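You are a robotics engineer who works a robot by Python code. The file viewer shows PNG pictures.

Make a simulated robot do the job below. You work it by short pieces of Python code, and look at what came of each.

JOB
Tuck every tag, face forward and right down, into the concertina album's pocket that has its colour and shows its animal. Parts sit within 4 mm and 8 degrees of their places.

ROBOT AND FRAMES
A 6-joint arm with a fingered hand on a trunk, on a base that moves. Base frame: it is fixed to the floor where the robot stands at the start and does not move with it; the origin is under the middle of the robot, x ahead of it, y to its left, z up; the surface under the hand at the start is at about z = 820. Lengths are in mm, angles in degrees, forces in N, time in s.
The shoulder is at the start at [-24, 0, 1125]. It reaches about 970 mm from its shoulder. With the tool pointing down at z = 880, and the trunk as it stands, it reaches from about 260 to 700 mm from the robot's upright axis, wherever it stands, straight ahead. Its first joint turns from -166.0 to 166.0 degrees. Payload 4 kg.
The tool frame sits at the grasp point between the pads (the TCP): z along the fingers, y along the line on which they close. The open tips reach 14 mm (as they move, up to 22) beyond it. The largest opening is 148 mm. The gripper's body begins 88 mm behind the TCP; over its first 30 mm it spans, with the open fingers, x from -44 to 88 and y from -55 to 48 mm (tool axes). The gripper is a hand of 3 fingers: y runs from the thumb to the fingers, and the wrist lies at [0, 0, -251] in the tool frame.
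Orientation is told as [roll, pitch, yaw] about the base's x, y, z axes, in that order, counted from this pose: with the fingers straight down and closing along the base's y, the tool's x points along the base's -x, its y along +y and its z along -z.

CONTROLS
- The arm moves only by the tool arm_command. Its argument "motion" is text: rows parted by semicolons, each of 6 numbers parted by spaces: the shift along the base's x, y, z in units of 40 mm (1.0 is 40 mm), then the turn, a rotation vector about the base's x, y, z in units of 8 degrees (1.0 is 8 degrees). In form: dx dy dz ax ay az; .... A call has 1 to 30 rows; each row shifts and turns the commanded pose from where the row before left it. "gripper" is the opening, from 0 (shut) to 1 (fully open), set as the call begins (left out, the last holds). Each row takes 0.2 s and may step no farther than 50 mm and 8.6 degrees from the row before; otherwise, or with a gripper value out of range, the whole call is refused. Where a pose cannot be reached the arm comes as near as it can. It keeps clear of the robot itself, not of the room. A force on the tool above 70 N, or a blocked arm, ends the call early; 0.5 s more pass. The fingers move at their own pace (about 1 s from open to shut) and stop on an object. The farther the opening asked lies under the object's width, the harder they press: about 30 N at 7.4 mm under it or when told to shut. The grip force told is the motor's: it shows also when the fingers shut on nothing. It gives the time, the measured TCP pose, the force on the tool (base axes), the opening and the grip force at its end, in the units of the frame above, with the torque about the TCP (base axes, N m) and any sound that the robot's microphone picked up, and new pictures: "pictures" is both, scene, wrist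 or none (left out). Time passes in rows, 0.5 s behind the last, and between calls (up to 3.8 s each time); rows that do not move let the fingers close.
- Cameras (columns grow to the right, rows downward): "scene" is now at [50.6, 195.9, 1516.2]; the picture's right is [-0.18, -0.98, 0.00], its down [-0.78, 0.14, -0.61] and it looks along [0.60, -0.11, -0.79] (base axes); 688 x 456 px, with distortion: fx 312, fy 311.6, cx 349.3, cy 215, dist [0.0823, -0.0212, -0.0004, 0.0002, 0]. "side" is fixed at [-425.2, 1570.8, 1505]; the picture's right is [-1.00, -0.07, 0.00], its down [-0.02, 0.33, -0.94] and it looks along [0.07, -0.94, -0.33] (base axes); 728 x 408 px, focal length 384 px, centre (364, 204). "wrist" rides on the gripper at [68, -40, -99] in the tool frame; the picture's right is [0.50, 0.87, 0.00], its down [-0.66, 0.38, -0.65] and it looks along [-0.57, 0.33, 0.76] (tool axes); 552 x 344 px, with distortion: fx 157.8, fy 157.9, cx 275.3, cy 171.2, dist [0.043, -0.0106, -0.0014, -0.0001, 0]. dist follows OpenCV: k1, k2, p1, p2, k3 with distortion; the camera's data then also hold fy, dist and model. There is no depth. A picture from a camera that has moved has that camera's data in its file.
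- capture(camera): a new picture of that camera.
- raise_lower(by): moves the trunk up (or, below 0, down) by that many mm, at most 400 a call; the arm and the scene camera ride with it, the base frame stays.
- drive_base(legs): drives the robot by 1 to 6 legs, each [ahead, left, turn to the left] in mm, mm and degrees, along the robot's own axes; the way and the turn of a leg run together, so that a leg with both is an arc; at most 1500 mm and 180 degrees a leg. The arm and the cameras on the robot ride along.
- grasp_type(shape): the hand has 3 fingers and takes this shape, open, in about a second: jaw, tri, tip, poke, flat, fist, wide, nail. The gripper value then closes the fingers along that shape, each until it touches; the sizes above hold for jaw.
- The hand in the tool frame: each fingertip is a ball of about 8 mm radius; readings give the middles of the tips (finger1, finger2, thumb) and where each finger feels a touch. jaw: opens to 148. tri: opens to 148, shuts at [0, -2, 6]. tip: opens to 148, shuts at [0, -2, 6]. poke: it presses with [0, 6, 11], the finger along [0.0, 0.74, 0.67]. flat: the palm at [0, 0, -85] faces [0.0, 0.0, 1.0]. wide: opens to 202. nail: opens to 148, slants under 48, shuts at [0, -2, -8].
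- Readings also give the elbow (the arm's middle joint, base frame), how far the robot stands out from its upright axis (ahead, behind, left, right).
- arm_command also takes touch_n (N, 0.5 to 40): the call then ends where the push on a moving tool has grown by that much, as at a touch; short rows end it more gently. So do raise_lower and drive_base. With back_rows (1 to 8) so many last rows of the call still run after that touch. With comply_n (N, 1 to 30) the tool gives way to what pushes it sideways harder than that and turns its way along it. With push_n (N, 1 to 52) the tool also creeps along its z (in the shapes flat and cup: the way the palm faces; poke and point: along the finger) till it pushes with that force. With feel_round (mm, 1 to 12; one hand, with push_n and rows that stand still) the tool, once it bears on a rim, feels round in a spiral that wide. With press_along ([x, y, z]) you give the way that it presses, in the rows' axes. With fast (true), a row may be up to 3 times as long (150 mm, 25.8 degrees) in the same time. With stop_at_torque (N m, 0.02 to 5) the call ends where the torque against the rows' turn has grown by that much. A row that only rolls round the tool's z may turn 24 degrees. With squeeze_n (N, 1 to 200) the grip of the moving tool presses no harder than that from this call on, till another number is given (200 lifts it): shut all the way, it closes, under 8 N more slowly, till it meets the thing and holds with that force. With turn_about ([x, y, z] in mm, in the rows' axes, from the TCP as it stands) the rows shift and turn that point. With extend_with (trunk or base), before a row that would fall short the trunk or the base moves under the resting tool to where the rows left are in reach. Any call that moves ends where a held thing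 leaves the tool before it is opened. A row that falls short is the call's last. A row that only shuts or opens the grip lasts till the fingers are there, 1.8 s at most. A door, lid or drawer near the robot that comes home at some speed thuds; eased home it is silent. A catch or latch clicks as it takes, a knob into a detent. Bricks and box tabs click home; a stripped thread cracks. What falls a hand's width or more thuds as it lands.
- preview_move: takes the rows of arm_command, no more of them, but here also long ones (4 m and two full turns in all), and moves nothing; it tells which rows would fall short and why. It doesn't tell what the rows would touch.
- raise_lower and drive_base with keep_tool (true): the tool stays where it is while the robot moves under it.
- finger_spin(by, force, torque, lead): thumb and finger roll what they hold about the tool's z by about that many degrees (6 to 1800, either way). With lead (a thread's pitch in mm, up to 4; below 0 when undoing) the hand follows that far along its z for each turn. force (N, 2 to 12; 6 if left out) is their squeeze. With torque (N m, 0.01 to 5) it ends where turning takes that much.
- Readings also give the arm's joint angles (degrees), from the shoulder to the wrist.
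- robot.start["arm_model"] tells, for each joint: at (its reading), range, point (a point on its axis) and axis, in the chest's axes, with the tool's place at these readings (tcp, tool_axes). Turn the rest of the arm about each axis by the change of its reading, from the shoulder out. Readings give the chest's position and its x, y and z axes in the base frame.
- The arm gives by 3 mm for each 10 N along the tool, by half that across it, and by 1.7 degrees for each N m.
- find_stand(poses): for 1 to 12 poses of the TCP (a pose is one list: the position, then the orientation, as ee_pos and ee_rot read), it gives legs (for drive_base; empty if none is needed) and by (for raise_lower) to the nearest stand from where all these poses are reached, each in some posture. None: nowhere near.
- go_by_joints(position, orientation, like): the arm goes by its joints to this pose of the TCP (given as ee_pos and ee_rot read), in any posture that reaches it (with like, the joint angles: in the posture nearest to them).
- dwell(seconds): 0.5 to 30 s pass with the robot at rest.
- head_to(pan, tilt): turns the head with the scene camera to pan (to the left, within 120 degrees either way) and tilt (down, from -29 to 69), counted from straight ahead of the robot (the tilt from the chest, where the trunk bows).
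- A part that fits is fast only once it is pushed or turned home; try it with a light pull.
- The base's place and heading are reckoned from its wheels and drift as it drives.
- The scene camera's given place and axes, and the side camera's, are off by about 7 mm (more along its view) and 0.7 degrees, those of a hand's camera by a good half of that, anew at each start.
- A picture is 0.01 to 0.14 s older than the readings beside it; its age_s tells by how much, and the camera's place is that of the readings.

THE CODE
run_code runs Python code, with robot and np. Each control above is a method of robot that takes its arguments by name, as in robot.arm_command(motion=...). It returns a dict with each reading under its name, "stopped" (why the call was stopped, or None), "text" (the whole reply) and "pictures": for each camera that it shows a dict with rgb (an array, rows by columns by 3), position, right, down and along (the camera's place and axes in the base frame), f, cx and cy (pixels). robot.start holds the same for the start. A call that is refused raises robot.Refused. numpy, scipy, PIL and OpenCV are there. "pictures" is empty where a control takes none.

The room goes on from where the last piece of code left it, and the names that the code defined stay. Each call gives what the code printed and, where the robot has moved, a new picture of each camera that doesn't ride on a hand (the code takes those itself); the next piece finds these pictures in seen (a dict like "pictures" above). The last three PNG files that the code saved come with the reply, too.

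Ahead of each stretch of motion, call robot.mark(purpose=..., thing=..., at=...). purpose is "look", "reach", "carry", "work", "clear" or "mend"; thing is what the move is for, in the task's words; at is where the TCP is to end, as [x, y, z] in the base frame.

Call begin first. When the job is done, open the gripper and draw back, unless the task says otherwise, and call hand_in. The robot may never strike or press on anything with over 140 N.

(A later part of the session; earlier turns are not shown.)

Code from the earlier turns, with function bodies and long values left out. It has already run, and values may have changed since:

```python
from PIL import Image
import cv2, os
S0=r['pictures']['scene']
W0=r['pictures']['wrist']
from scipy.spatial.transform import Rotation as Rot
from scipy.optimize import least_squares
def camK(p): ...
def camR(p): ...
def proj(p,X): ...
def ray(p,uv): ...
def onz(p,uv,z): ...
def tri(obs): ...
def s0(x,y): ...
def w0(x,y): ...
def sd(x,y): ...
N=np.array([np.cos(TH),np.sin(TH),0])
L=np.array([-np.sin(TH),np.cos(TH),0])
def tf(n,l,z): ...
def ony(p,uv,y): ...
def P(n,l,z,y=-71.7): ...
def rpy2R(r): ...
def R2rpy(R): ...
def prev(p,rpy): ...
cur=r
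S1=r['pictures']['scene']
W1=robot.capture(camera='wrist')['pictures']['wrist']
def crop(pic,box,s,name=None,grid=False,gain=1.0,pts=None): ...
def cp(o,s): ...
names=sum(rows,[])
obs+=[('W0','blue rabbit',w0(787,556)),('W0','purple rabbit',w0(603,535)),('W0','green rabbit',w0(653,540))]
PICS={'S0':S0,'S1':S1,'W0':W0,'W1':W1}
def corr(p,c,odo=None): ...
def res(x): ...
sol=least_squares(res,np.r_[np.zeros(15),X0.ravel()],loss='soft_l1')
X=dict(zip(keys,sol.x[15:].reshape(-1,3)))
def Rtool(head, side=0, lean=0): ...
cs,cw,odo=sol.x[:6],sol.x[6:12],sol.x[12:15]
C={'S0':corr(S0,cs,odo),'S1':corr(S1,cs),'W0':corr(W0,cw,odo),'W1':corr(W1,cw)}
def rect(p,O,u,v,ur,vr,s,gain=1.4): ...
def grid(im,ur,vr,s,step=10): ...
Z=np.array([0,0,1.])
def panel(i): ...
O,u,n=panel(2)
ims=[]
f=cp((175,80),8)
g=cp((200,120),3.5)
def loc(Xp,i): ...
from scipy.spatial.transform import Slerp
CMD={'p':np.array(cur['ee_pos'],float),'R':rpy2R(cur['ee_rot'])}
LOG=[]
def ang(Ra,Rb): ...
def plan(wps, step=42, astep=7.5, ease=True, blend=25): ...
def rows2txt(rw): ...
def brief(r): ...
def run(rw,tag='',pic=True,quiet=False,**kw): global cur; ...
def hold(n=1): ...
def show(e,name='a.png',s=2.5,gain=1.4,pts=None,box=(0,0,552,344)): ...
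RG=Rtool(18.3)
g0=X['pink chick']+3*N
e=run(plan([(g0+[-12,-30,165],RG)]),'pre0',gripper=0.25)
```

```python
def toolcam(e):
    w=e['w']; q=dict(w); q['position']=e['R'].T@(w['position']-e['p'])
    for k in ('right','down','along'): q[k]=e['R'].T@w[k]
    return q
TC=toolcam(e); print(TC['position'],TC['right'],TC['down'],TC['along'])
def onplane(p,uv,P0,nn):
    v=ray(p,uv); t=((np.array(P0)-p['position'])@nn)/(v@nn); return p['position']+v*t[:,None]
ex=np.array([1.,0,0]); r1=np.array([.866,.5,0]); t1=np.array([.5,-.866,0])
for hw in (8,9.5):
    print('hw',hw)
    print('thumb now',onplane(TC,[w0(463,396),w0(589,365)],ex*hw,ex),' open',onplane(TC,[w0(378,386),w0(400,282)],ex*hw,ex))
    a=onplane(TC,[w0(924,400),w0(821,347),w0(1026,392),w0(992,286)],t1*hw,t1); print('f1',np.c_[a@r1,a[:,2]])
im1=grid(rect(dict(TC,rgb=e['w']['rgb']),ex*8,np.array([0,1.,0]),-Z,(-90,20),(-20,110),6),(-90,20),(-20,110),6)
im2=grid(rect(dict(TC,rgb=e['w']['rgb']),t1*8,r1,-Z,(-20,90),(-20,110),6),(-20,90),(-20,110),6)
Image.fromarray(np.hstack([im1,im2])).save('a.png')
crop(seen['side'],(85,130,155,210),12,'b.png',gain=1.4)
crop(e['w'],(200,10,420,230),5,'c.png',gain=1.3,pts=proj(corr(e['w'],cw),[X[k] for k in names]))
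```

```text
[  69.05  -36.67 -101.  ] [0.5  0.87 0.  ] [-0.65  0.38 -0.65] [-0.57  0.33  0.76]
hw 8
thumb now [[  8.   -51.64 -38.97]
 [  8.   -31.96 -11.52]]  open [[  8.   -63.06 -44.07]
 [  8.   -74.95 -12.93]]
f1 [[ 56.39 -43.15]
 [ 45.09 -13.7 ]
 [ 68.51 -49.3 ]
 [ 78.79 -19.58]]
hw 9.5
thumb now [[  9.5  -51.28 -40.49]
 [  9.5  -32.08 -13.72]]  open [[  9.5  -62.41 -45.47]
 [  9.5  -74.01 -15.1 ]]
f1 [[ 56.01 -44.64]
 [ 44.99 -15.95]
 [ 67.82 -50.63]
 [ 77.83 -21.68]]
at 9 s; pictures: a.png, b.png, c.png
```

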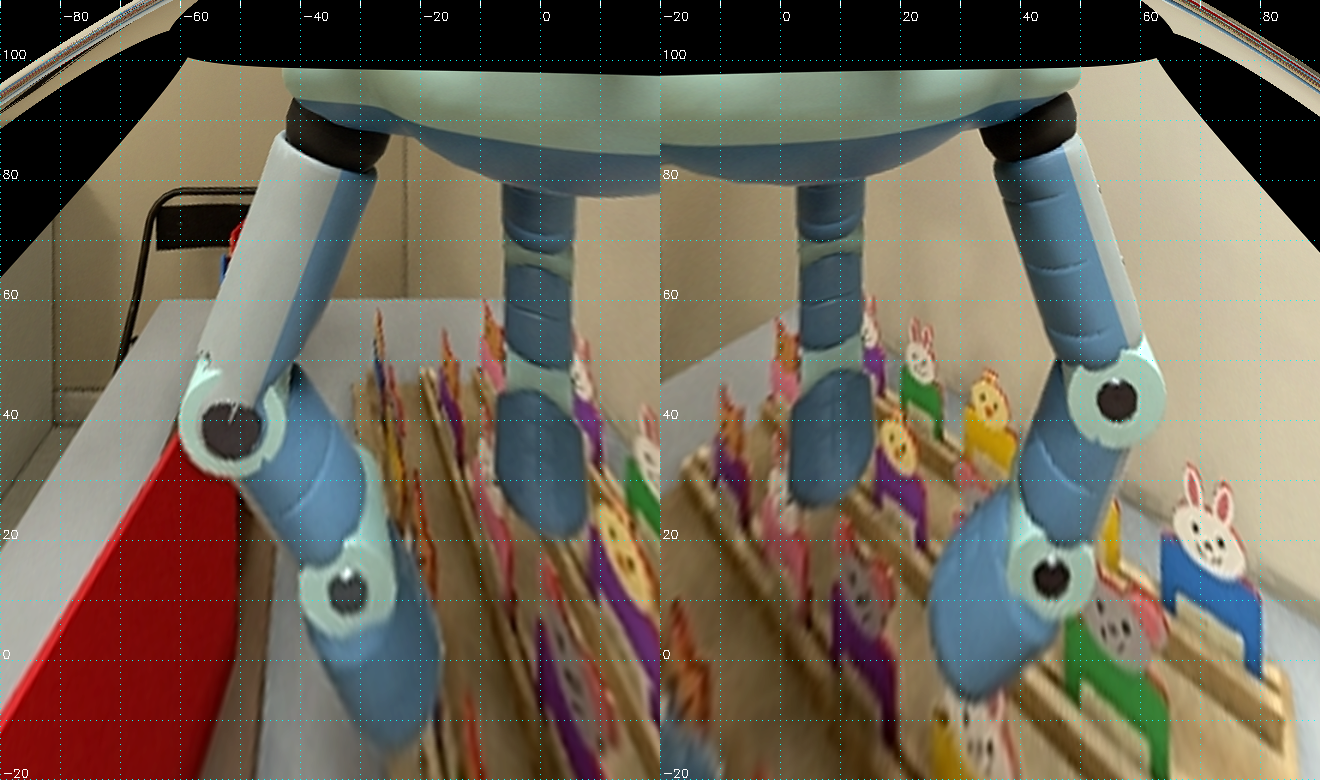

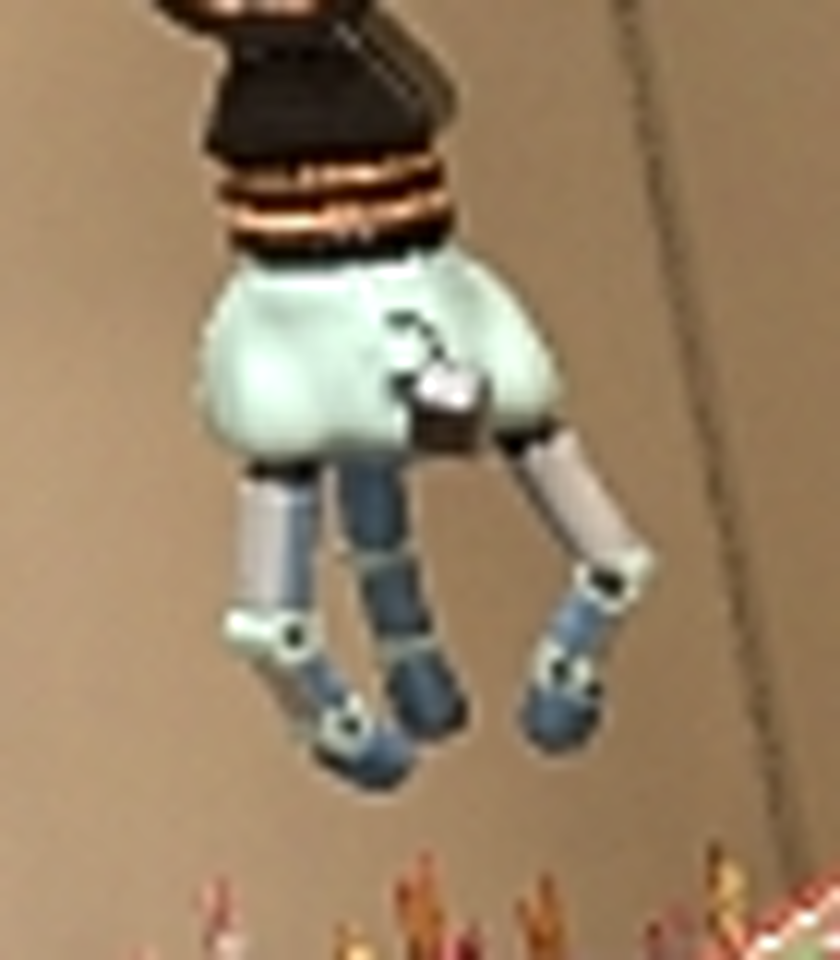

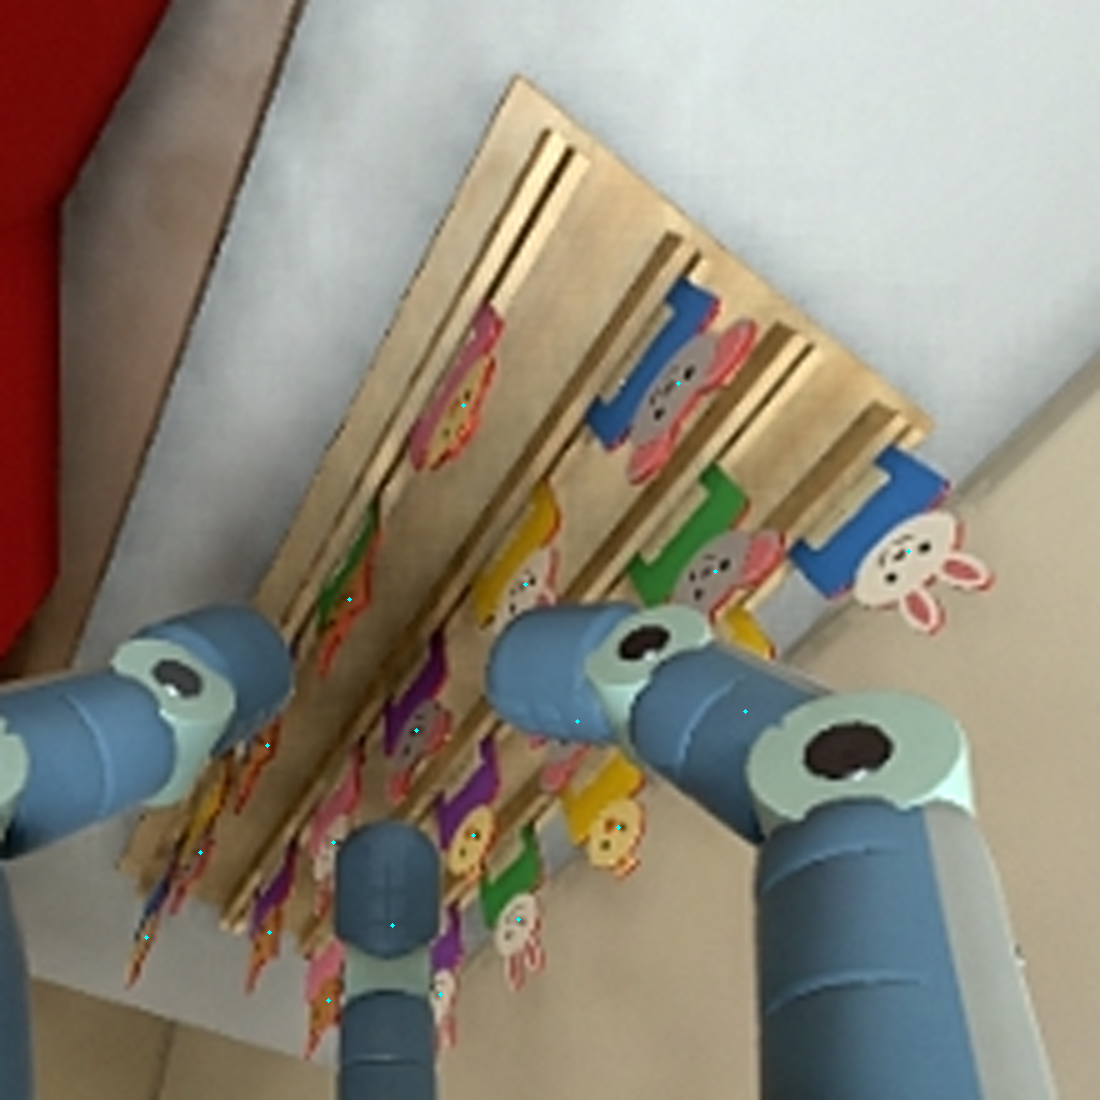

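```python
rr=robot.capture(camera='wrist'); print(rr['text'],rr['taken'])
w=rr['pictures']['wrist']; print(w['position'],e['w']['position'],e['w']['age_s'],w['age_s'])
print(np.abs(w['rgb'].astype(int)-e['w']['rgb']).mean())
for Wk,r_ in ((W0,robot.start),):
    R=rpy2R(r_['ee_rot']); print(R.T@(Wk['position']-r_['ee_pos']),camR(Wk)@R)
R=rpy2R([0.1,0,13.7]); print(R.T@(W1['position']-[534.1,70.2,1148.5]),camR(W1)@R)
MP=np.array([68.2,-39.6,-98.5]); MR=camR(W0)@rpy2R(robot.start['ee_rot'])
def toolpose(w):
    R=camR(w).T@MR; return w['position']-R@MP,R
for ww in (e['w'],w):
    p,R=toolpose(ww); print(p,R2rpy(R),CMD['p'])
```

```text
taken 
[ 546.4  290.1 1159.4] [ 546.4  290.1 1159.4] 0.107 0.107
0.9975108133917537
[ 68.2 -39.3 -98.1] [[ 0.5   0.87  0.  ]
 [-0.65  0.38 -0.65]
 [-0.57  0.33  0.76]]
[ 67.97 -39.25 -98.77] [[ 0.5   0.87  0.  ]
 [-0.65  0.38 -0.65]
 [-0.57  0.32  0.76]]
[ 605.41  237.24 1061.18] [ -0.14  -0.32 -71.64] [ 603.54  234.88 1060.38]
[ 605.41  237.24 1061.18] [ -0.14  -0.32 -71.64] [ 603.54  234.88 1060.38]
at 9 s; pictures: none, as the robot has not moved
```

```python
r=robot.dwell(seconds=0.5); brief(r); print(r['ee_rot'],r['joint angles'],r['chest position'],r['fingertips'])
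w=robot.capture(camera='wrist')['pictures']['wrist']; p,R=toolpose(w); print(w['position'],p,R2rpy(R))
print(np.abs(w['rgb'].astype(int)-e['w']['rgb']).mean())
```

```text
t 9.1 pos [602.7, 235.3, 1058.9] err [-0.8  0.4 -1.5] [-0.3 -0.2  0.1] F [0.8, 0.0, 0.7] open 36.7 gf 0.0  
   > mean force: [0.48, 0.1, 0.08]
[0.1, -0.4, -71.6] [-12.4, 21.8, 0.0, 87.7, -2.1, 63.1, 8.5] [84.7, -2.3, 1129.1] [[22.8, 13.5, 5.5], [-23.1, 13.5, 5.8], [0.5, -27.0, 5.4]]
[ 544.9  287.3 1159.8] [ 603.98  234.51 1061.59] [ -0.02  -0.26 -71.74]
7.45757674699472
at 9 s; pictures: scene, side
```

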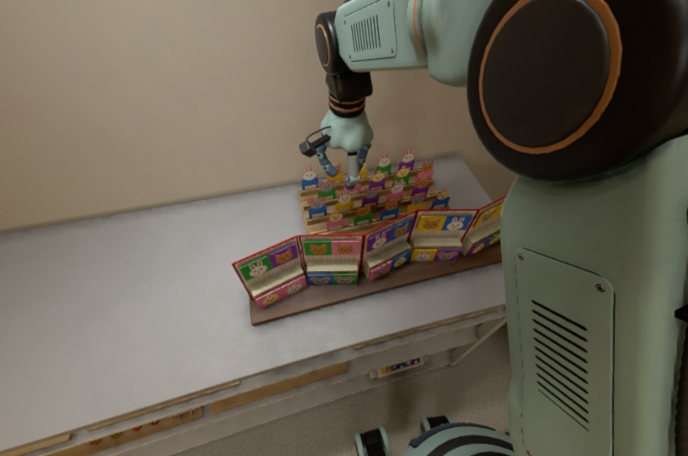

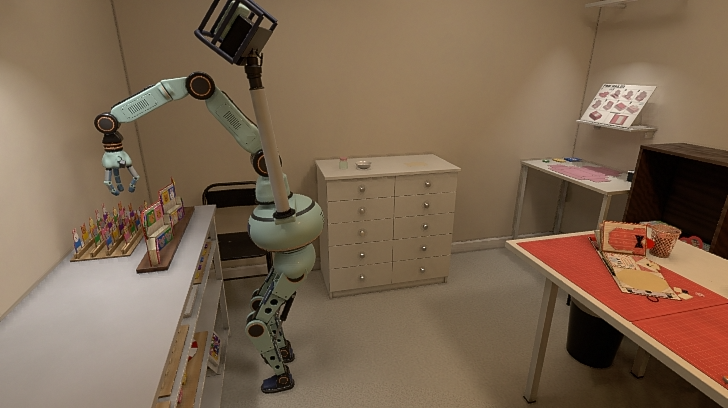

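```python
wa,wb=e['w'],w
ga=cv2.cvtColor(wa['rgb'],cv2.COLOR_RGB2GRAY); gb=cv2.cvtColor(wb['rgb'],cv2.COLOR_RGB2GRAY)
ks=['pink chick','blue mouse','blue rabbit','green mouse','yellow chick','green rabbit','c2']
pa=proj(wa,[X[k] for k in ks]); pb=proj(wb,[X[k] for k in ks])
q,st,er=cv2.calcOpticalFlowPyrLK(ga,gb,pa.astype(np.float32).reshape(-1,1,2),None,winSize=(15,15),maxLevel=2)
print(np.c_[pb-pa,q.reshape(-1,2)-pa])
fp=np.array([w0(463,396),w0(589,365),w0(924,400),w0(821,347),w0(693,465)],np.float32)
q,st,er=cv2.calcOpticalFlowPyrLK(ga,gb,fp.reshape(-1,1,2),None,winSize=(11,11),maxLevel=2); print(q.reshape(-1,2)-fp)
sa=e['s']; sb=seen['scene']; print(sa['position'],sb['position'],S1['position'],sa['along'],sb['along'])
ga=cv2.cvtColor(sa['rgb'],cv2.COLOR_RGB2GRAY); gb=cv2.cvtColor(sb['rgb'],cv2.COLOR_RGB2GRAY)
fp=np.array([[308,149],[347,100],[325,163],[260,268],[318,248],[428,224],[600,287]],np.float32)
q,st,er=cv2.calcOpticalFlowPyrLK(ga,gb,fp.reshape(-1,1,2),None,winSize=(15,15),maxLevel=2); print(q.reshape(-1,2)-fp)
am=robot.start['arm_model']
def fk(r):
    R=np.eye(3); t=np.zeros(3)
    for a0,a,pt,ax in zip(am['at'],r['joint angles'],am['point'],am['axis']):
        if not np.any(ax): continue
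        Rj=Rot.from_rotvec(np.array(ax)/np.linalg.norm(ax)*(a-a0),degrees=True).as_matrix(); tj=pt-Rj@pt
        t=R@tj+t; R=R@Rj
    Rc=np.array(r['chest axes']).T
    return Rc@(R@am['tcp']+t)+r['chest position']
print(fk(r),fk(robot.start))
crop(wb,(200,10,420,230),5,'c.png',gain=1.3,pts=proj(corr(wb,cw),[X[k] for k in names]))
```

```text
[[ 1.72 -0.69 -0.72  0.2 ]
 [ 1.8  -0.84 -0.5  -0.16]
 [ 1.67 -0.85 -0.75 -0.25]
 [ 1.6  -0.73 -0.63 -0.25]
 [ 1.31 -0.52 -0.58 -0.43]
 [ 1.2  -0.41 -0.41 -0.38]
 [ 3.12 -0.8  -0.03  0.04]]
[[ 0.   -0.19]
 [-0.01 -0.  ]
 [ 0.07 -0.02]
 [ 0.15 -0.03]
 [-0.26  6.04]]
[ 141.6  213.2 1516.2] [ 141.4  213.1 1516.2] [ 141.4  213.1 1516.2] [ 0.61  0.04 -0.79] [ 0.61  0.04 -0.79]
[[ 0.11  0.1 ]
 [ 0.22  0.07]
 [-0.02 -0.12]
 [ 0.01 -0.04]
 [ 0.09 -0.08]
 [-0.07 -0.03]
 [ 1.39  0.65]]
[ 602.9   236.13 1059.94] [ 398.75  -35.01 1147.55]
at 9 s; pictures: c.png
```

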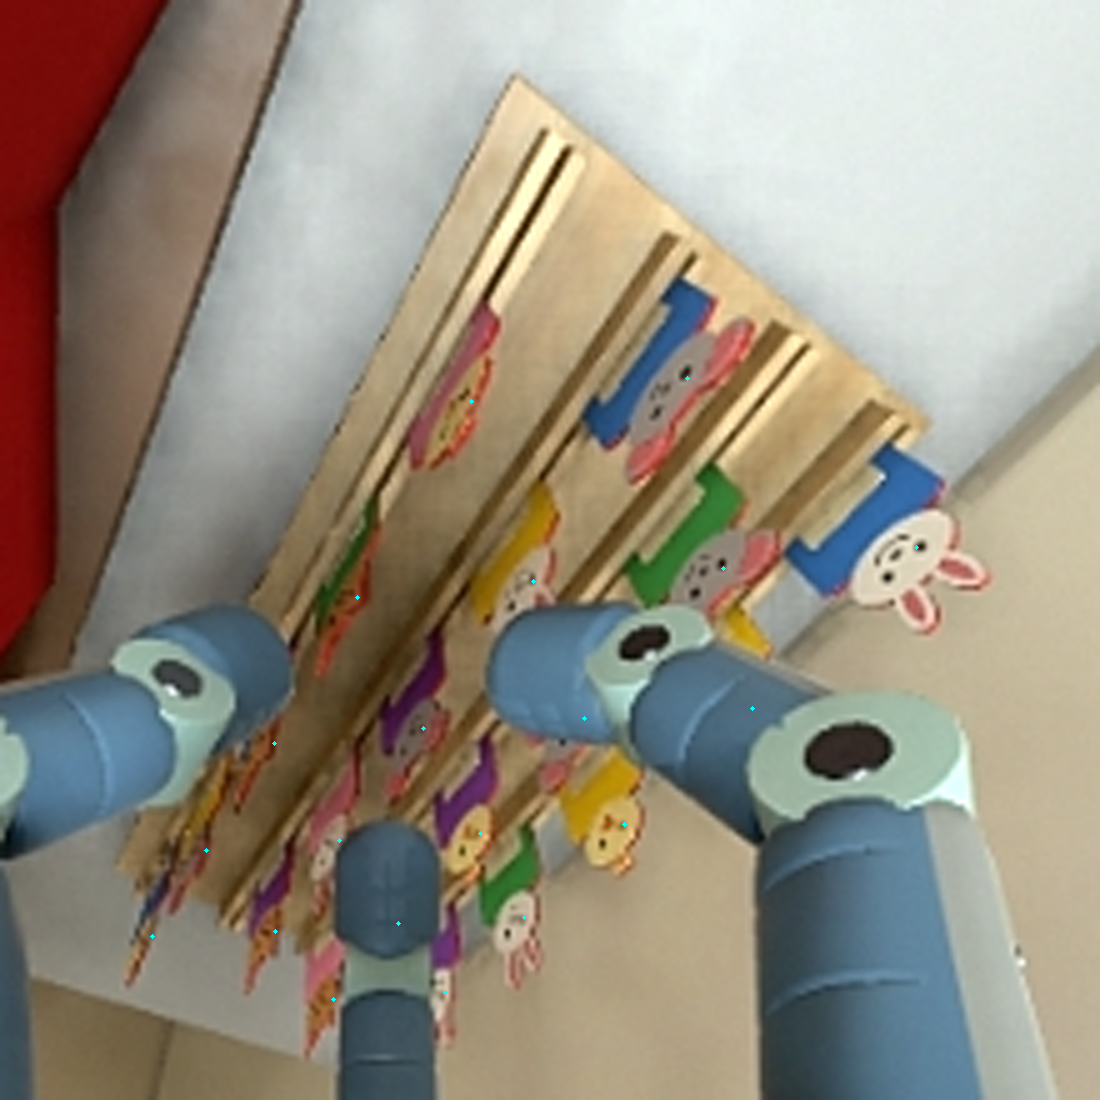

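```python
WS=[wa,wb]
for dt in (0.6,1.0):
    r=robot.dwell(seconds=dt); w=robot.capture(camera='wrist')['pictures']['wrist']; p,R=toolpose(w)
    print(r['time'],r['ee_pos'],r['ee_rot'],r['joint angles'],p,R2rpy(R),w['age_s'])
    WS.append(w)
ga=cv2.cvtColor(wa['rgb'],cv2.COLOR_RGB2GRAY)
for w in WS[1:]:
    gb=cv2.cvtColor(w['rgb'],cv2.COLOR_RGB2GRAY)
    q,st,er=cv2.calcOpticalFlowPyrLK(ga,gb,pa.astype(np.float32).reshape(-1,1,2),None,winSize=(15,15),maxLevel=2)
    print(np.c_[proj(w,[X[k] for k in ks])-pa,q.reshape(-1,2)-pa][[0,2,6]].ravel())
```

```text
9.7 [602.6, 235.3, 1059.0] [0.1, -0.4, -71.6] [-12.4, 21.8, 0.0, 87.8, -2.1, 63.1, 8.5] [ 603.9   234.53 1061.7 ] [ -0.02  -0.26 -71.72] 0.087
10.7 [602.6, 235.3, 1059.0] [0.1, -0.4, -71.6] [-12.4, 21.8, 0.0, 87.7, -2.1, 63.1, 8.5] [ 603.89  234.53 1061.59] [ -0.02  -0.26 -71.72] 0.09
[ 1.72 -0.69 -0.72  0.2   1.67 -0.85 -0.75 -0.25  3.12 -0.8  -0.03  0.04]
[ 1.73 -0.65 -2.95  5.62  1.6  -0.8  -0.76 -0.25  3.27 -0.78  0.24  0.21]
[ 1.75 -0.62 -0.53  0.08  1.65 -0.75 -0.78 -0.19  3.23 -0.75  0.17  0.17]
at 11 s; pictures: scene, side
```

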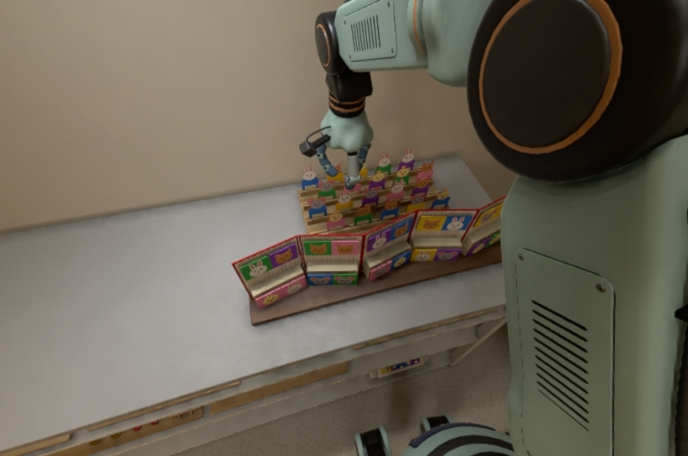

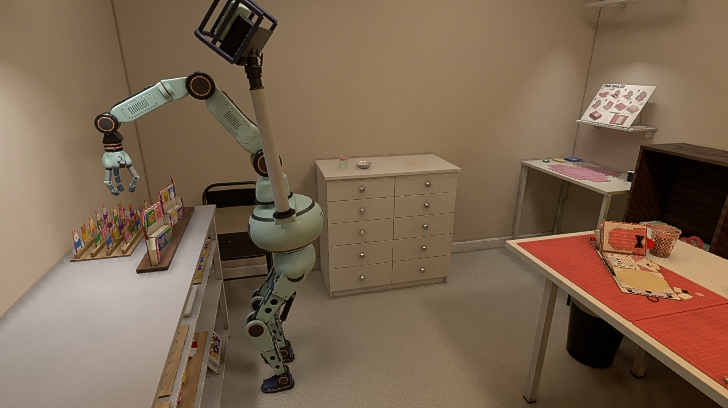

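```python
e['w']=WS[-1]; e['p']=np.array(r['ee_pos']); e['cmd']=(CMD['p'].copy(),CMD['R'].copy())
_run0=run
def run(rw,tag='',**kw):
    e=_run0(rw,tag,**kw); e['cmd']=(CMD['p'].copy(),CMD['R'].copy())
    if 'w' in e:
        p,R=toolpose(e['w']); e['cp']=p; e['cR']=R
        if not kw.get('quiet'): print('   cam-derived err',(p-CMD['p']).round(1),Rot.from_matrix(R@CMD['R'].T).as_rotvec(degrees=True).round(2))
    return e
e=run(plan([(g0+[0,0,75],RG),(g0+[0,0,38],RG)],step=30)+hold(1),'pre1')
show(e,pts=proj(corr(e['w'],cw),[X[k] for k in names]))
crop(e['w'],(190,40,400,220),6,'b.png',gain=1.3,pts=proj(corr(e['w'],cw),[X[k] for k in names]))
```

```text
Traceback (most recent call last):
  File "code18", line 10, in <module>
    e=run(plan([(g0+[0,0,75],RG),(g0+[0,0,38],RG)],step=30)+hold(1),'pre1')
  File "code18", line 5, in run
    e=_run0(rw,tag,**kw); e['cmd']=(CMD['p'].copy(),CMD['R'].copy())
  File "code12", line 40, in run
    r=robot.arm_command(motion=rows2txt(rw),**kw); cur=r
Refused: row 7 steps farther than a row can; nothing moved
at 11 s; pictures: scene, side
```

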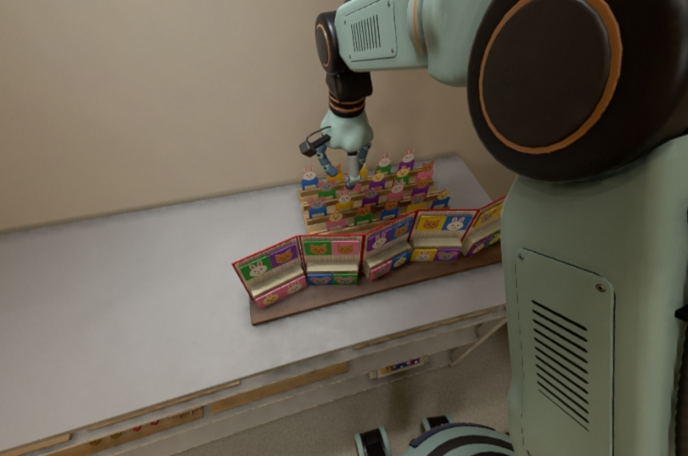

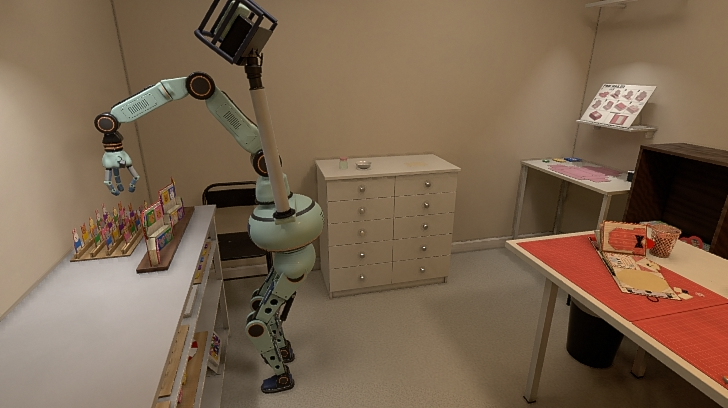

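```python
def still(rw,n=1): return rw+[rw[-1]]*n
e=run(still(plan([(g0+[0,0,75],RG),(g0+[0,0,38],RG)],step=30)),'pre1')
show(e,pts=proj(corr(e['w'],cw),[X[k] for k in names]))
crop(e['w'],(190,40,400,220),6,'b.png',gain=1.3,pts=proj(corr(e['w'],cw),[X[k] for k in names]))
```

```text
t 12.5 pos [615.4, 266.0, 933.3] err [-0.1  1.1 -0.1] [-0.3 -0.2  0.1] F [-0.1, -0.1, 0.2] open 36.8 gf 0.0  
   > joints allow a turn about the tool's z of: [160.0, -180.0]
   cam-derived err [1.1 0.6 1.8] [-0.19 -0.2   0.1 ]
at 13 s; pictures: scene, side, a.png, b.png
```

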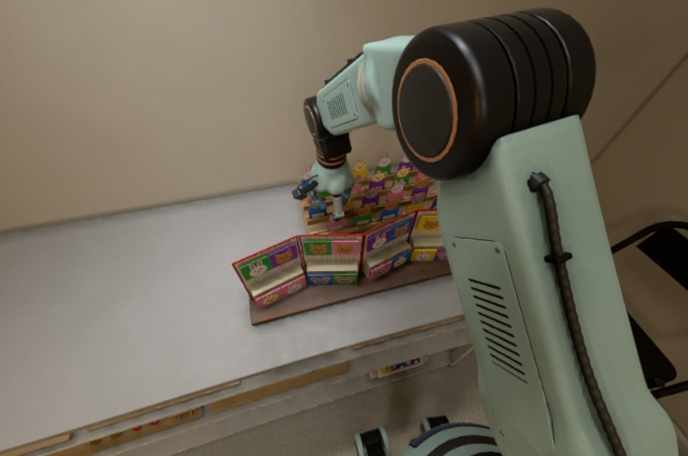

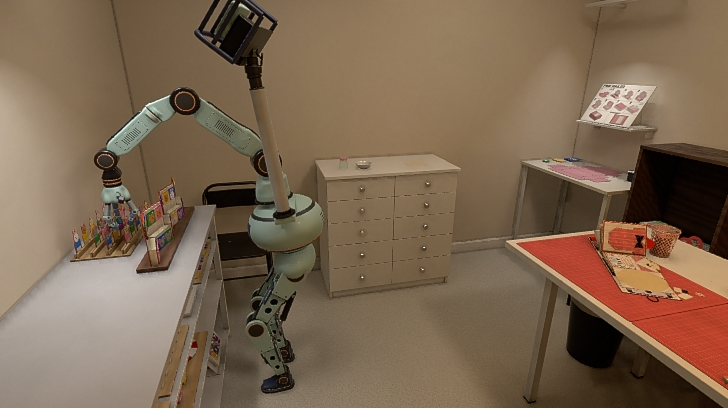

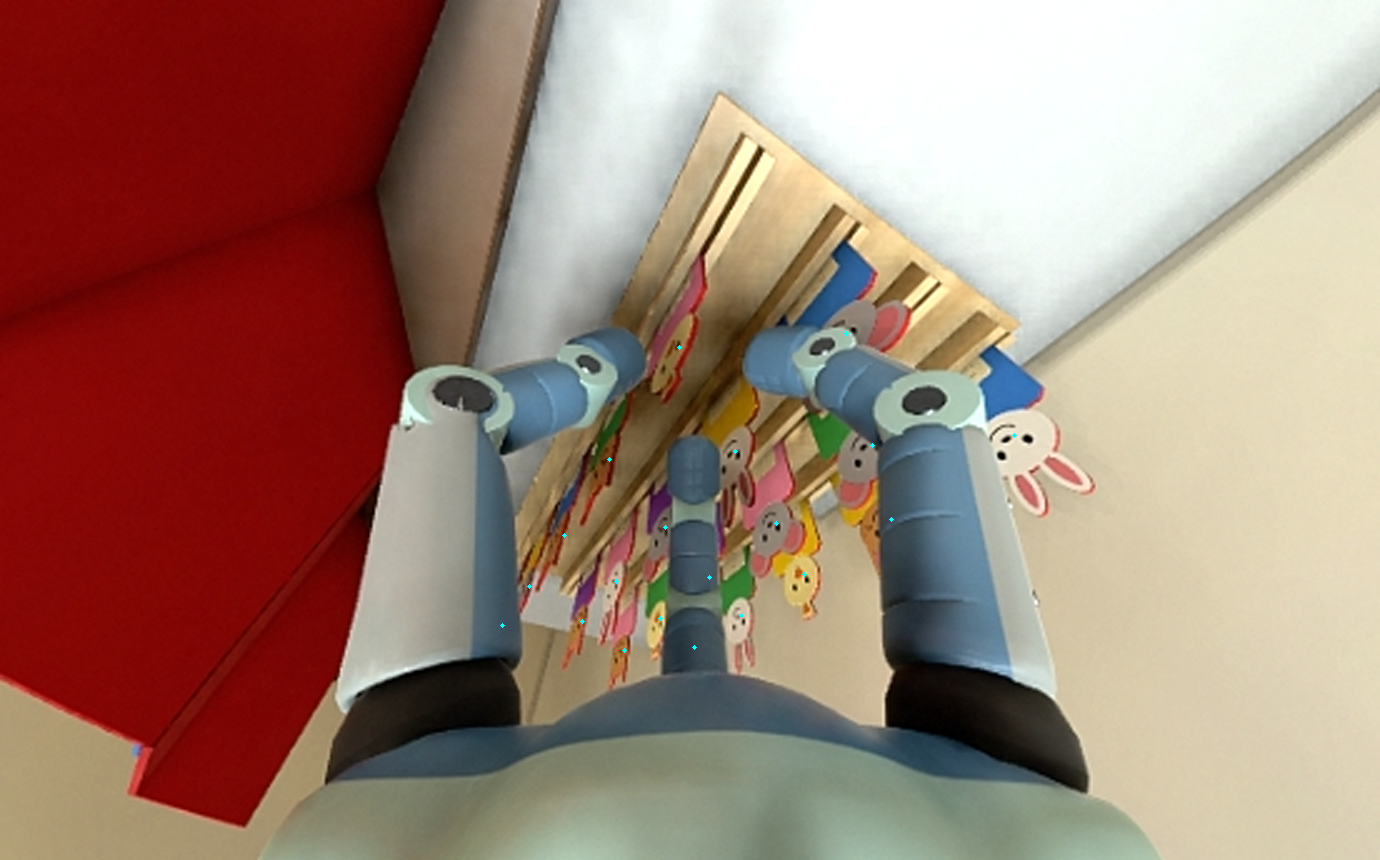

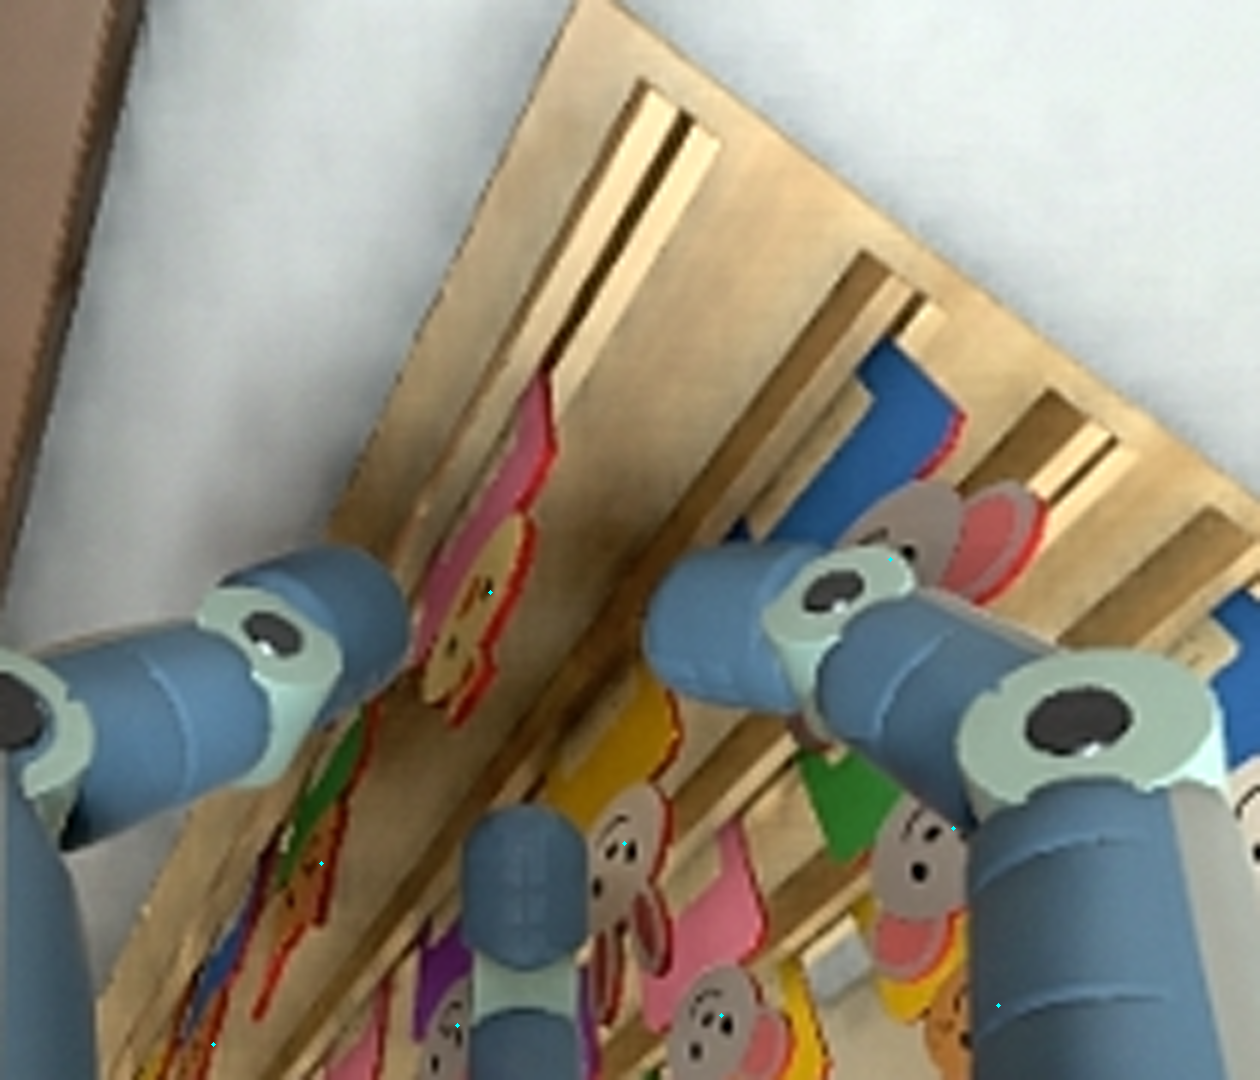

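```python
crop(LOG[0]['w'],(280,15,410,145),9,'a.png',gain=1.2)
crop(LOG[1]['w'],(270,25,450,215),6,'b.png',gain=1.2)
crop(W1,(260,130,335,215),12,'c.png',gain=1.3)
```

```text
at 13 s; pictures: a.png, b.png, c.png
```

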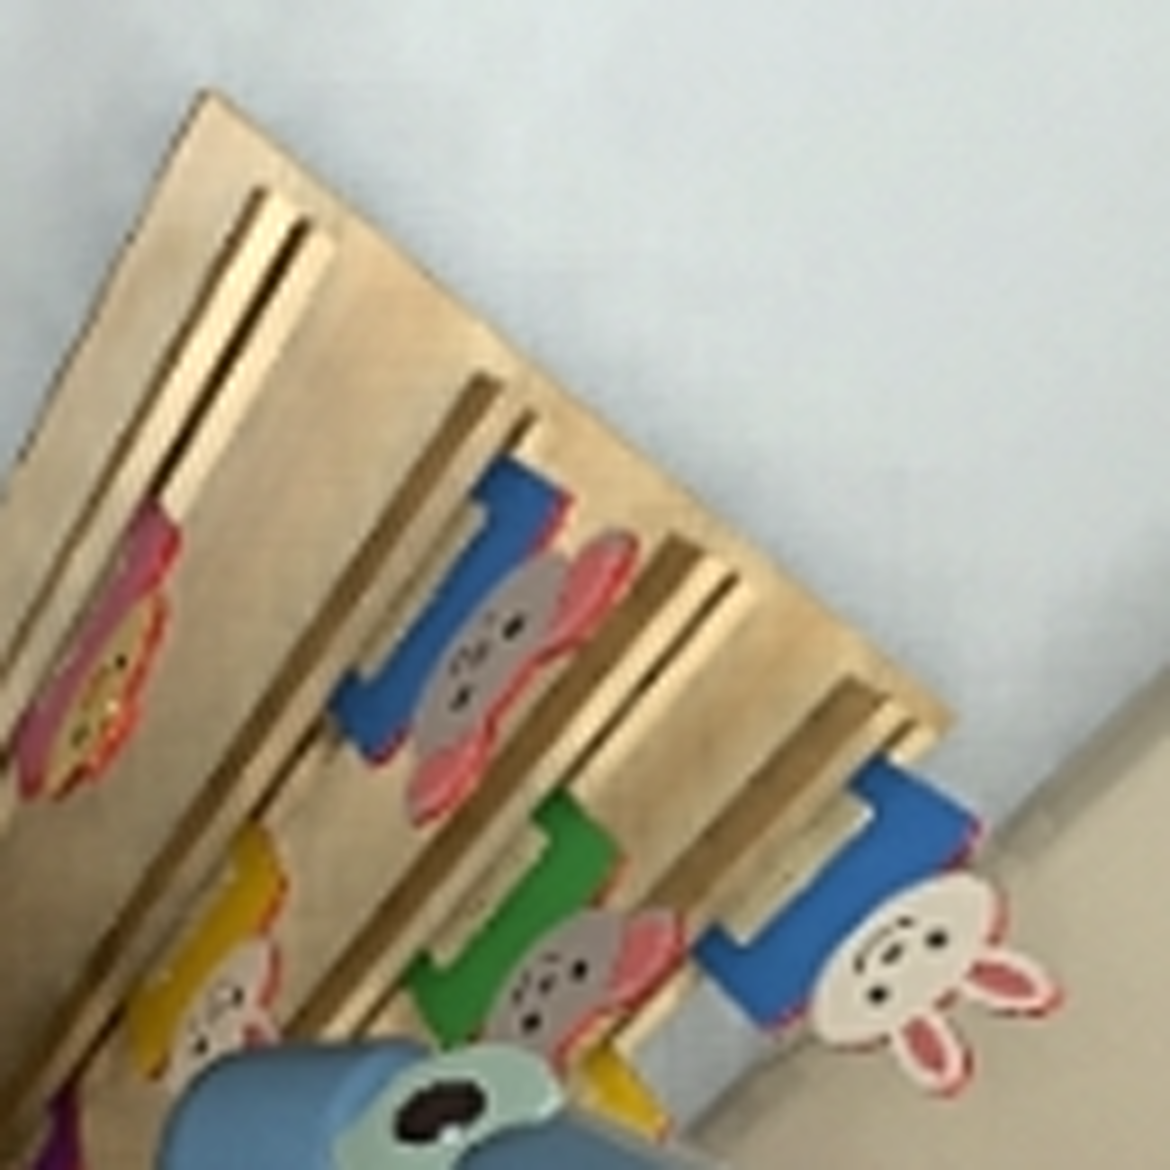

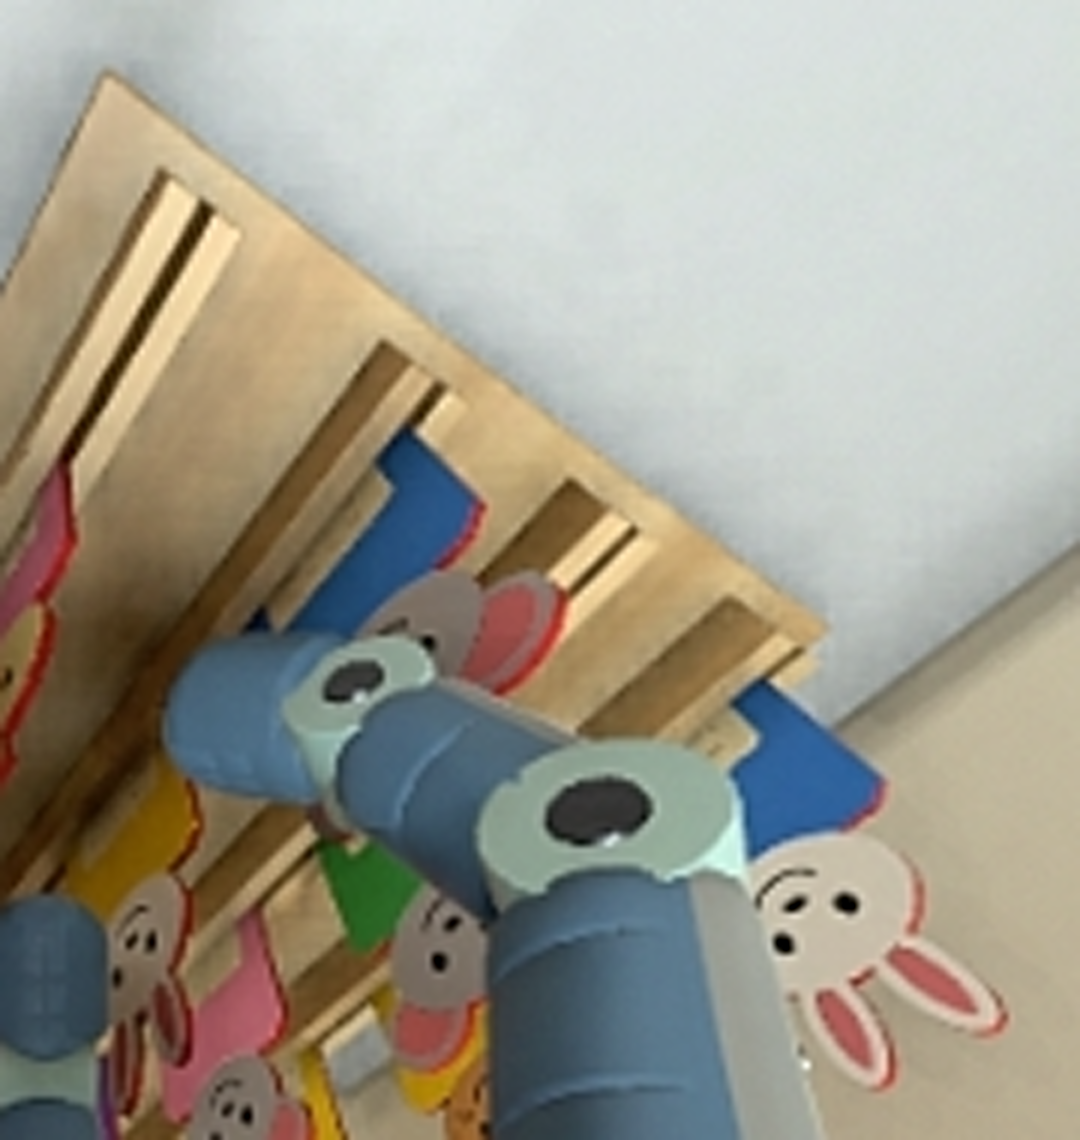

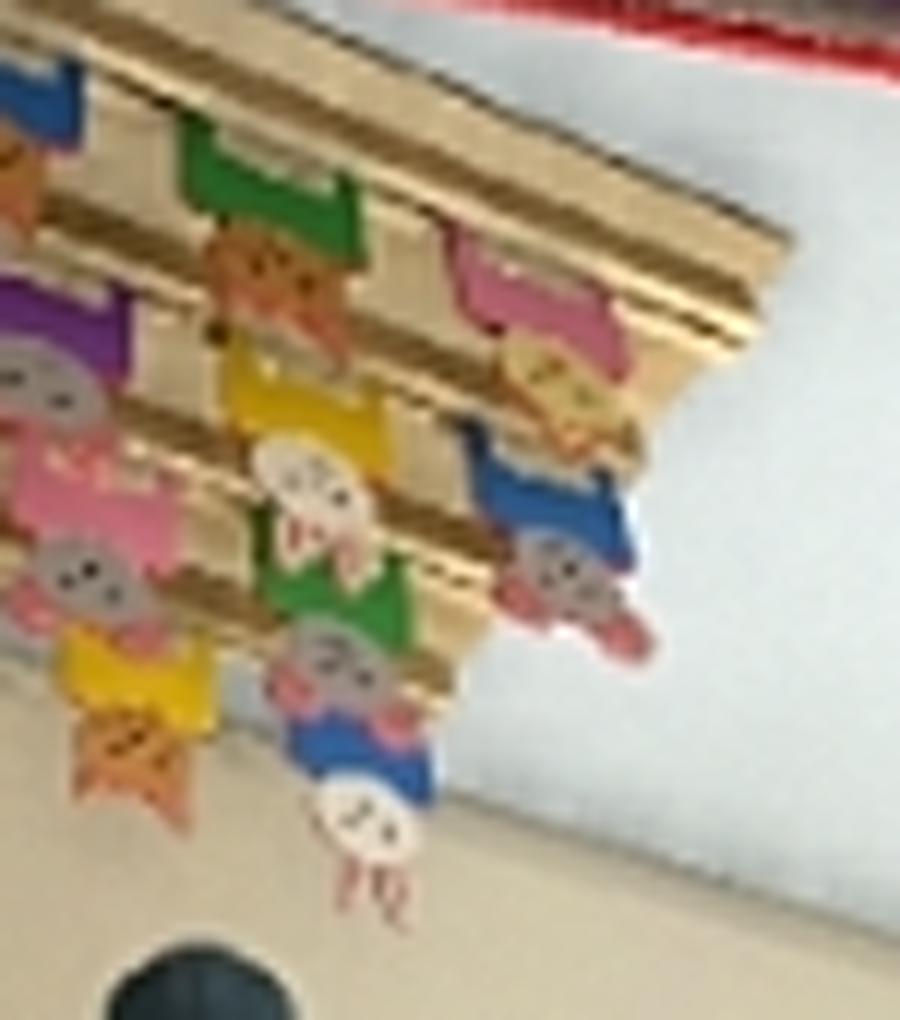

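```python
PICS['p0']=LOG[0]['w']; PICS['p1']=LOG[1]['w']
ob2=[]
f=cp((280,15),9)
for k,q in [('FL',(207,90)),('BL',(957,717)),('fb0',(260,187)),('sl0',(305,220)),('bt0',(337,240)),('fb1',(478,370)),('ft1',(503,385)),('sl1',(532,412)),('fb2',(668,530)),('ft2',(708,552)),('sl2',(737,575)),('fb3',(845,675)),('ft3',(890,697)),('sl3',(914,720)),
 ('blue rabbit:L',(937,940)),('blue rabbit:R',(877,994)),('blue mouse:L',(514,628)),('blue mouse:R',(461,698)),('green mouse:L',(580,970)),('green mouse:R',(530,1024)),('pink chick:L',(120,662)),('yellow rabbit:L',(238,997)),('yellow rabbit:R',(199,1048))]: ob2.append(('p0',k,f(*q),.25))
f=cp((200,10),5)
ob2+=[('p0','FR',f(119,862),.5),('p0','yellow chick',f(610,831),.4),('p0','green rabbit',f(515,923),.4),('p0','purple chick',f(468,839),.4),('p0','purple mouse',f(409,736),.4),('p0','pink cat',f(323,1002),.5),('p0','purple cat',f(263,937),.5)]
f=cp((270,25),6)
for k,q in [('FL',(107,70)),('BL',(829,630)),('fb0',(160,170)),('sl0',(208,206)),('bt0',(240,232)),('fb1',(383,341)),('ft1',(413,361)),('sl1',(442,386)),('bt1',(465,403)),('fb2',(570,478)),('ft2',(605,506)),('sl2',(634,529)),('bt2',(657,546)),('fb3',(731,595)),('ft3',(776,630)),('sl3',(804,651)),
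 ('blue rabbit:L',(847,902)),('blue rabbit:R',(783,944)),('green mouse:R',(440,962)),('blue mouse:L',(428,643)),('yellow rabbit:L',(151,942)),('yellow rabbit:R',(116,977))]: ob2.append(('p1',k,f(*q),.25))
f=cp((190,40),6)
ob2+=[('p1','pink chick:L',f(488,588),.25),('p1','pink chick:R',f(453,648),.25),('p1','pink mouse:L',f(727,1025),.25),('p1','pink mouse:R',f(696,1049),.25)]
ob2+=[('p1','yellow chick',w0(800,579),.6),('p1','green rabbit',w0(738,621),.6),('p1','pink cat',w0(621,656),.6),('p1','purple cat',w0(578,628),.6)]
f=cp((175,80),8); ob2+=[('W1','FL',f(1212,556),.4),('W1','FR',f(147,82),.4)]
ob2+=[('p0','c2',w0(374,168),1.0)]
OB=[(c,k,uv,.5) for c,k,uv in obs]+ob2
free=['c%d'%i for i in range(6)]+['tc','b0','b1']
par0=dict(th=18.3,n0=665,l0=95,pn=52.5,pl=73.2,zb=825,zt=840,hw=7,le=122,zh=895,ex=6.5,ez=2,bf=645,bb=842,bl=130,br=-270)
pk=list(par0)
def rackpt(k,p,dn):
    t=np.radians(p['th']); n_=np.array([np.cos(t),np.sin(t),0]); l_=np.array([-np.sin(t),np.cos(t),0])
    F=lambda a,b,z: a*n_+b*l_+z*Z
    if k in('FL','BL','FR'): return F(p['bb'] if k=='BL' else p['bf'],p['br'] if k=='FR' else p['bl'],p['zb'])
    if k[:2] in('fb','ft','sl','bt') and k[2].isdigit():
        return F(p['n0']+int(k[2])*p['pn']+{'fb':-1,'ft':-1,'sl':0,'bt':1}[k[:2]]*p['hw'],p['le'],p['zb'] if k[:2]=='fb' else p['zt'])
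    nm=k.split(':')[0]; i=names.index(nm); r_,j=divmod(i,5)
    q=F(p['n0']+r_*p['pn']-1+dn[i,0],p['l0']-j*p['pl']-(p['pl']/2 if r_%2==0 else 0)+dn[i,1],p['zh'])
    if ':' in k: q=q+l_*p['ex']*(1 if k[-1]=='L' else -1)+Z*p['ez']
    return q
def unpack(x):
    return x[:6],x[6:12],x[12:15],dict(zip(pk,x[15:15+len(pk)])),x[31:71].reshape(20,2),dict(zip(free,x[71:71+27].reshape(-1,3))),x[98:].reshape(-1,6)
def res2(x,det=False):
    cs,cw,odo,p,dn,fr,dp=unpack(x)
    C={'S0':corr(S0,cs,odo),'S1':corr(S1,cs),'W0':corr(W0,cw,odo),'W1':corr(W1,cw+dp[0]),'p0':corr(PICS['p0'],cw+dp[1]),'p1':corr(PICS['p1'],cw+dp[2])}
    r=[]
    for c in C:
        o=[q for q in OB if q[0]==c]
        d=(proj(C[c],[fr[k] if k in fr else rackpt(k,p,dn) for _,k,_,_ in o])-np.array([q[2] for q in o]))
        if det: print(c,np.sqrt((d**2).mean()).round(2),[(q[1],dd.round(1)) for q,dd in zip(o,d) if np.abs(dd).max()>.8])
        r.append((d/np.array([q[3] for q in o])[:,None]).ravel())
    zc=np.array([fr['c%d'%i][2] for i in range(6)])
    return np.r_[np.concatenate(r),cs/[4,4,7,.5,.5,.5],cw/[2.5,2.5,4,.3,.3,.3],odo/[4,4,.5],(zc-zc.mean())/.3,(fr['tc'][2]-820)/4,(dn/[.8,.8]).ravel(),(dp/[.3,.3,.3,.05,.05,.05]).ravel()]
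x0=np.r_[sol.x[:15],[par0[k] for k in pk],np.zeros(40),np.ravel([X[k] for k in free]),np.zeros(18)]
s2=least_squares(res2,x0,loss='soft_l1'); res2(s2.x,True)
cs,cw,odo,RP,dn,fr,dp=unpack(s2.x)
print(cs,cw,odo); print({k:round(v,2) for k,v in RP.items()}); print(dn.T); print(fr); print(dp)
cov=np.linalg.inv(s2.jac.T@s2.jac); print(np.sqrt(np.diag(cov))[:31])
print(rackpt('pink chick',RP,dn),X['pink chick'])
```

```text
S0 0.28 [('blue rabbit', array([-0.2, -0.8]))]
S1 0.27 [('b1', array([0., 1.]))]
W0 0.9 [('b1', array([-0.2,  0.9])), ('c5', array([-3.2,  0. ])), ('c4', array([-0.7, -0.9])), ('c3', array([0.4, 0.9]))]
W1 0.35 [('FL', array([-0. ,  1.3])), ('FR', array([0. , 0.8]))]
p0 0.27 [('FR', array([-0.4,  1.1])), ('c2', array([-0.2,  0.9]))]
p1 0.3 [('ft2', array([0.8, 0.8])), ('sl3', array([-1. , -0.6]))]
[ 1.68 -1.18  6.97 -0.13 -1.07  0.31] [ 0.1  -0.13 -1.89  0.04 -0.01  0.02] [ 1.47  1.19 -0.06]
{'th': np.float64(18.37), 'n0': np.float64(661.99), 'l0': np.float64(90.63), 'pn': np.float64(52.18), 'pl': np.float64(72.3), 'zb': np.float64(826.48), 'zt': np.float64(845.16), 'hw': np.float64(6.91), 'le': np.float64(122.12), 'zh': np.float64(900.57), 'ex': np.float64(6.14), 'ez': np.float64(1.91), 'bf': np.float64(640.18), 'bb': np.float64(839.24), 'bl': np.float64(127.82), 'br': np.float64(-270.17)}
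[[-0.11  0.29  0.83  0.36  0.14 -0.13 -0.35 -0.79 -0.42  0.18  0.2  -0.3  -0.29 -0.15  0.43  0.01  0.44 -0.31 -0.26 -0.2 ]
 [ 0.1   0.19 -0.18 -0.09  0.28  0.13 -0.05 -0.11  0.08 -0.11 -0.15  0.04 -0.01  0.14 -0.17 -0.08 -0.05  0.1   0.   -0.03]]
{'c0': array([ 414.47,  429.9 , 1002.23]), 'c1': array([ 482.26,  320.78, 1002.24]), 'c2': array([ 492.2 ,  193.58, 1002.23]), 'c3': array([ 561.37,   84.94, 1002.15]), 'c4': array([ 571.12,  -41.9 , 1002.31]), 'c5': array([ 641.15, -150.94, 1002.25]), 'tc': array([ 492.98, -266.93,  819.64]), 'b0': array([360.84, 415.49, 842.02]), 'b1': array([ 561.97, -179.64,  838.17])}
[[ 0.17  0.07  0.06  0.04 -0.04 -0.01]
 [ 0.81 -0.1  -0.28 -0.02 -0.08  0.01]
 [-0.97  0.08  0.32 -0.01  0.06  0.  ]]
[2.76 2.6  3.81 0.17 0.19 0.21 1.19 1.94 2.66 0.13 0.17 0.2  0.95 1.45 0.11 0.24 1.07 2.98 0.25 0.34 3.18 3.13 0.15 3.   3.17 0.09 0.78 1.08 1.47 3.01 3.14]
[609.98 260.12 900.57] [612.69 263.94 895.38]
at 13 s; pictures: none, as the robot has not moved
```

```python
TC0=dict(W0); TC0['position']=MP.copy(); TC0['right'],TC0['down'],TC0['along']=MR
def ballpts(cam,c,r=8,n=40):
    d=c-cam['position']; D=np.linalg.norm(d); d/=D; a=np.cross(d,[1,0,0.3]); a/=np.linalg.norm(a); b=np.cross(d,a)
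    t=np.linspace(0,2*np.pi,n,endpoint=False); rr=r*np.sqrt(1-(r/D)**2)
    return proj(cam,c-d*r*r/D+rr*(np.cos(t)[:,None]*a+np.sin(t)[:,None]*b))
TCc=corr(TC0,cw)
tips=np.array(cur['fingertips']); print(tips)
crop(LOG[0]['w'],(210,115,345,215),9,'a.png',gain=1.3,pts=np.vstack([ballpts(TCc,t) for t in tips]))
crop(W0,(120,70,440,240),4,'b.png',gain=1.5,pts=np.vstack([ballpts(TCc,t,n=24) for t in np.array(robot.start['fingertips'])]))
```

```text
[[ 22.8  13.5   5.5]
 [-23.3  14.3   6.4]
 [  0.5 -27.    5.4]]
at 13 s; pictures: a.png, b.png
```

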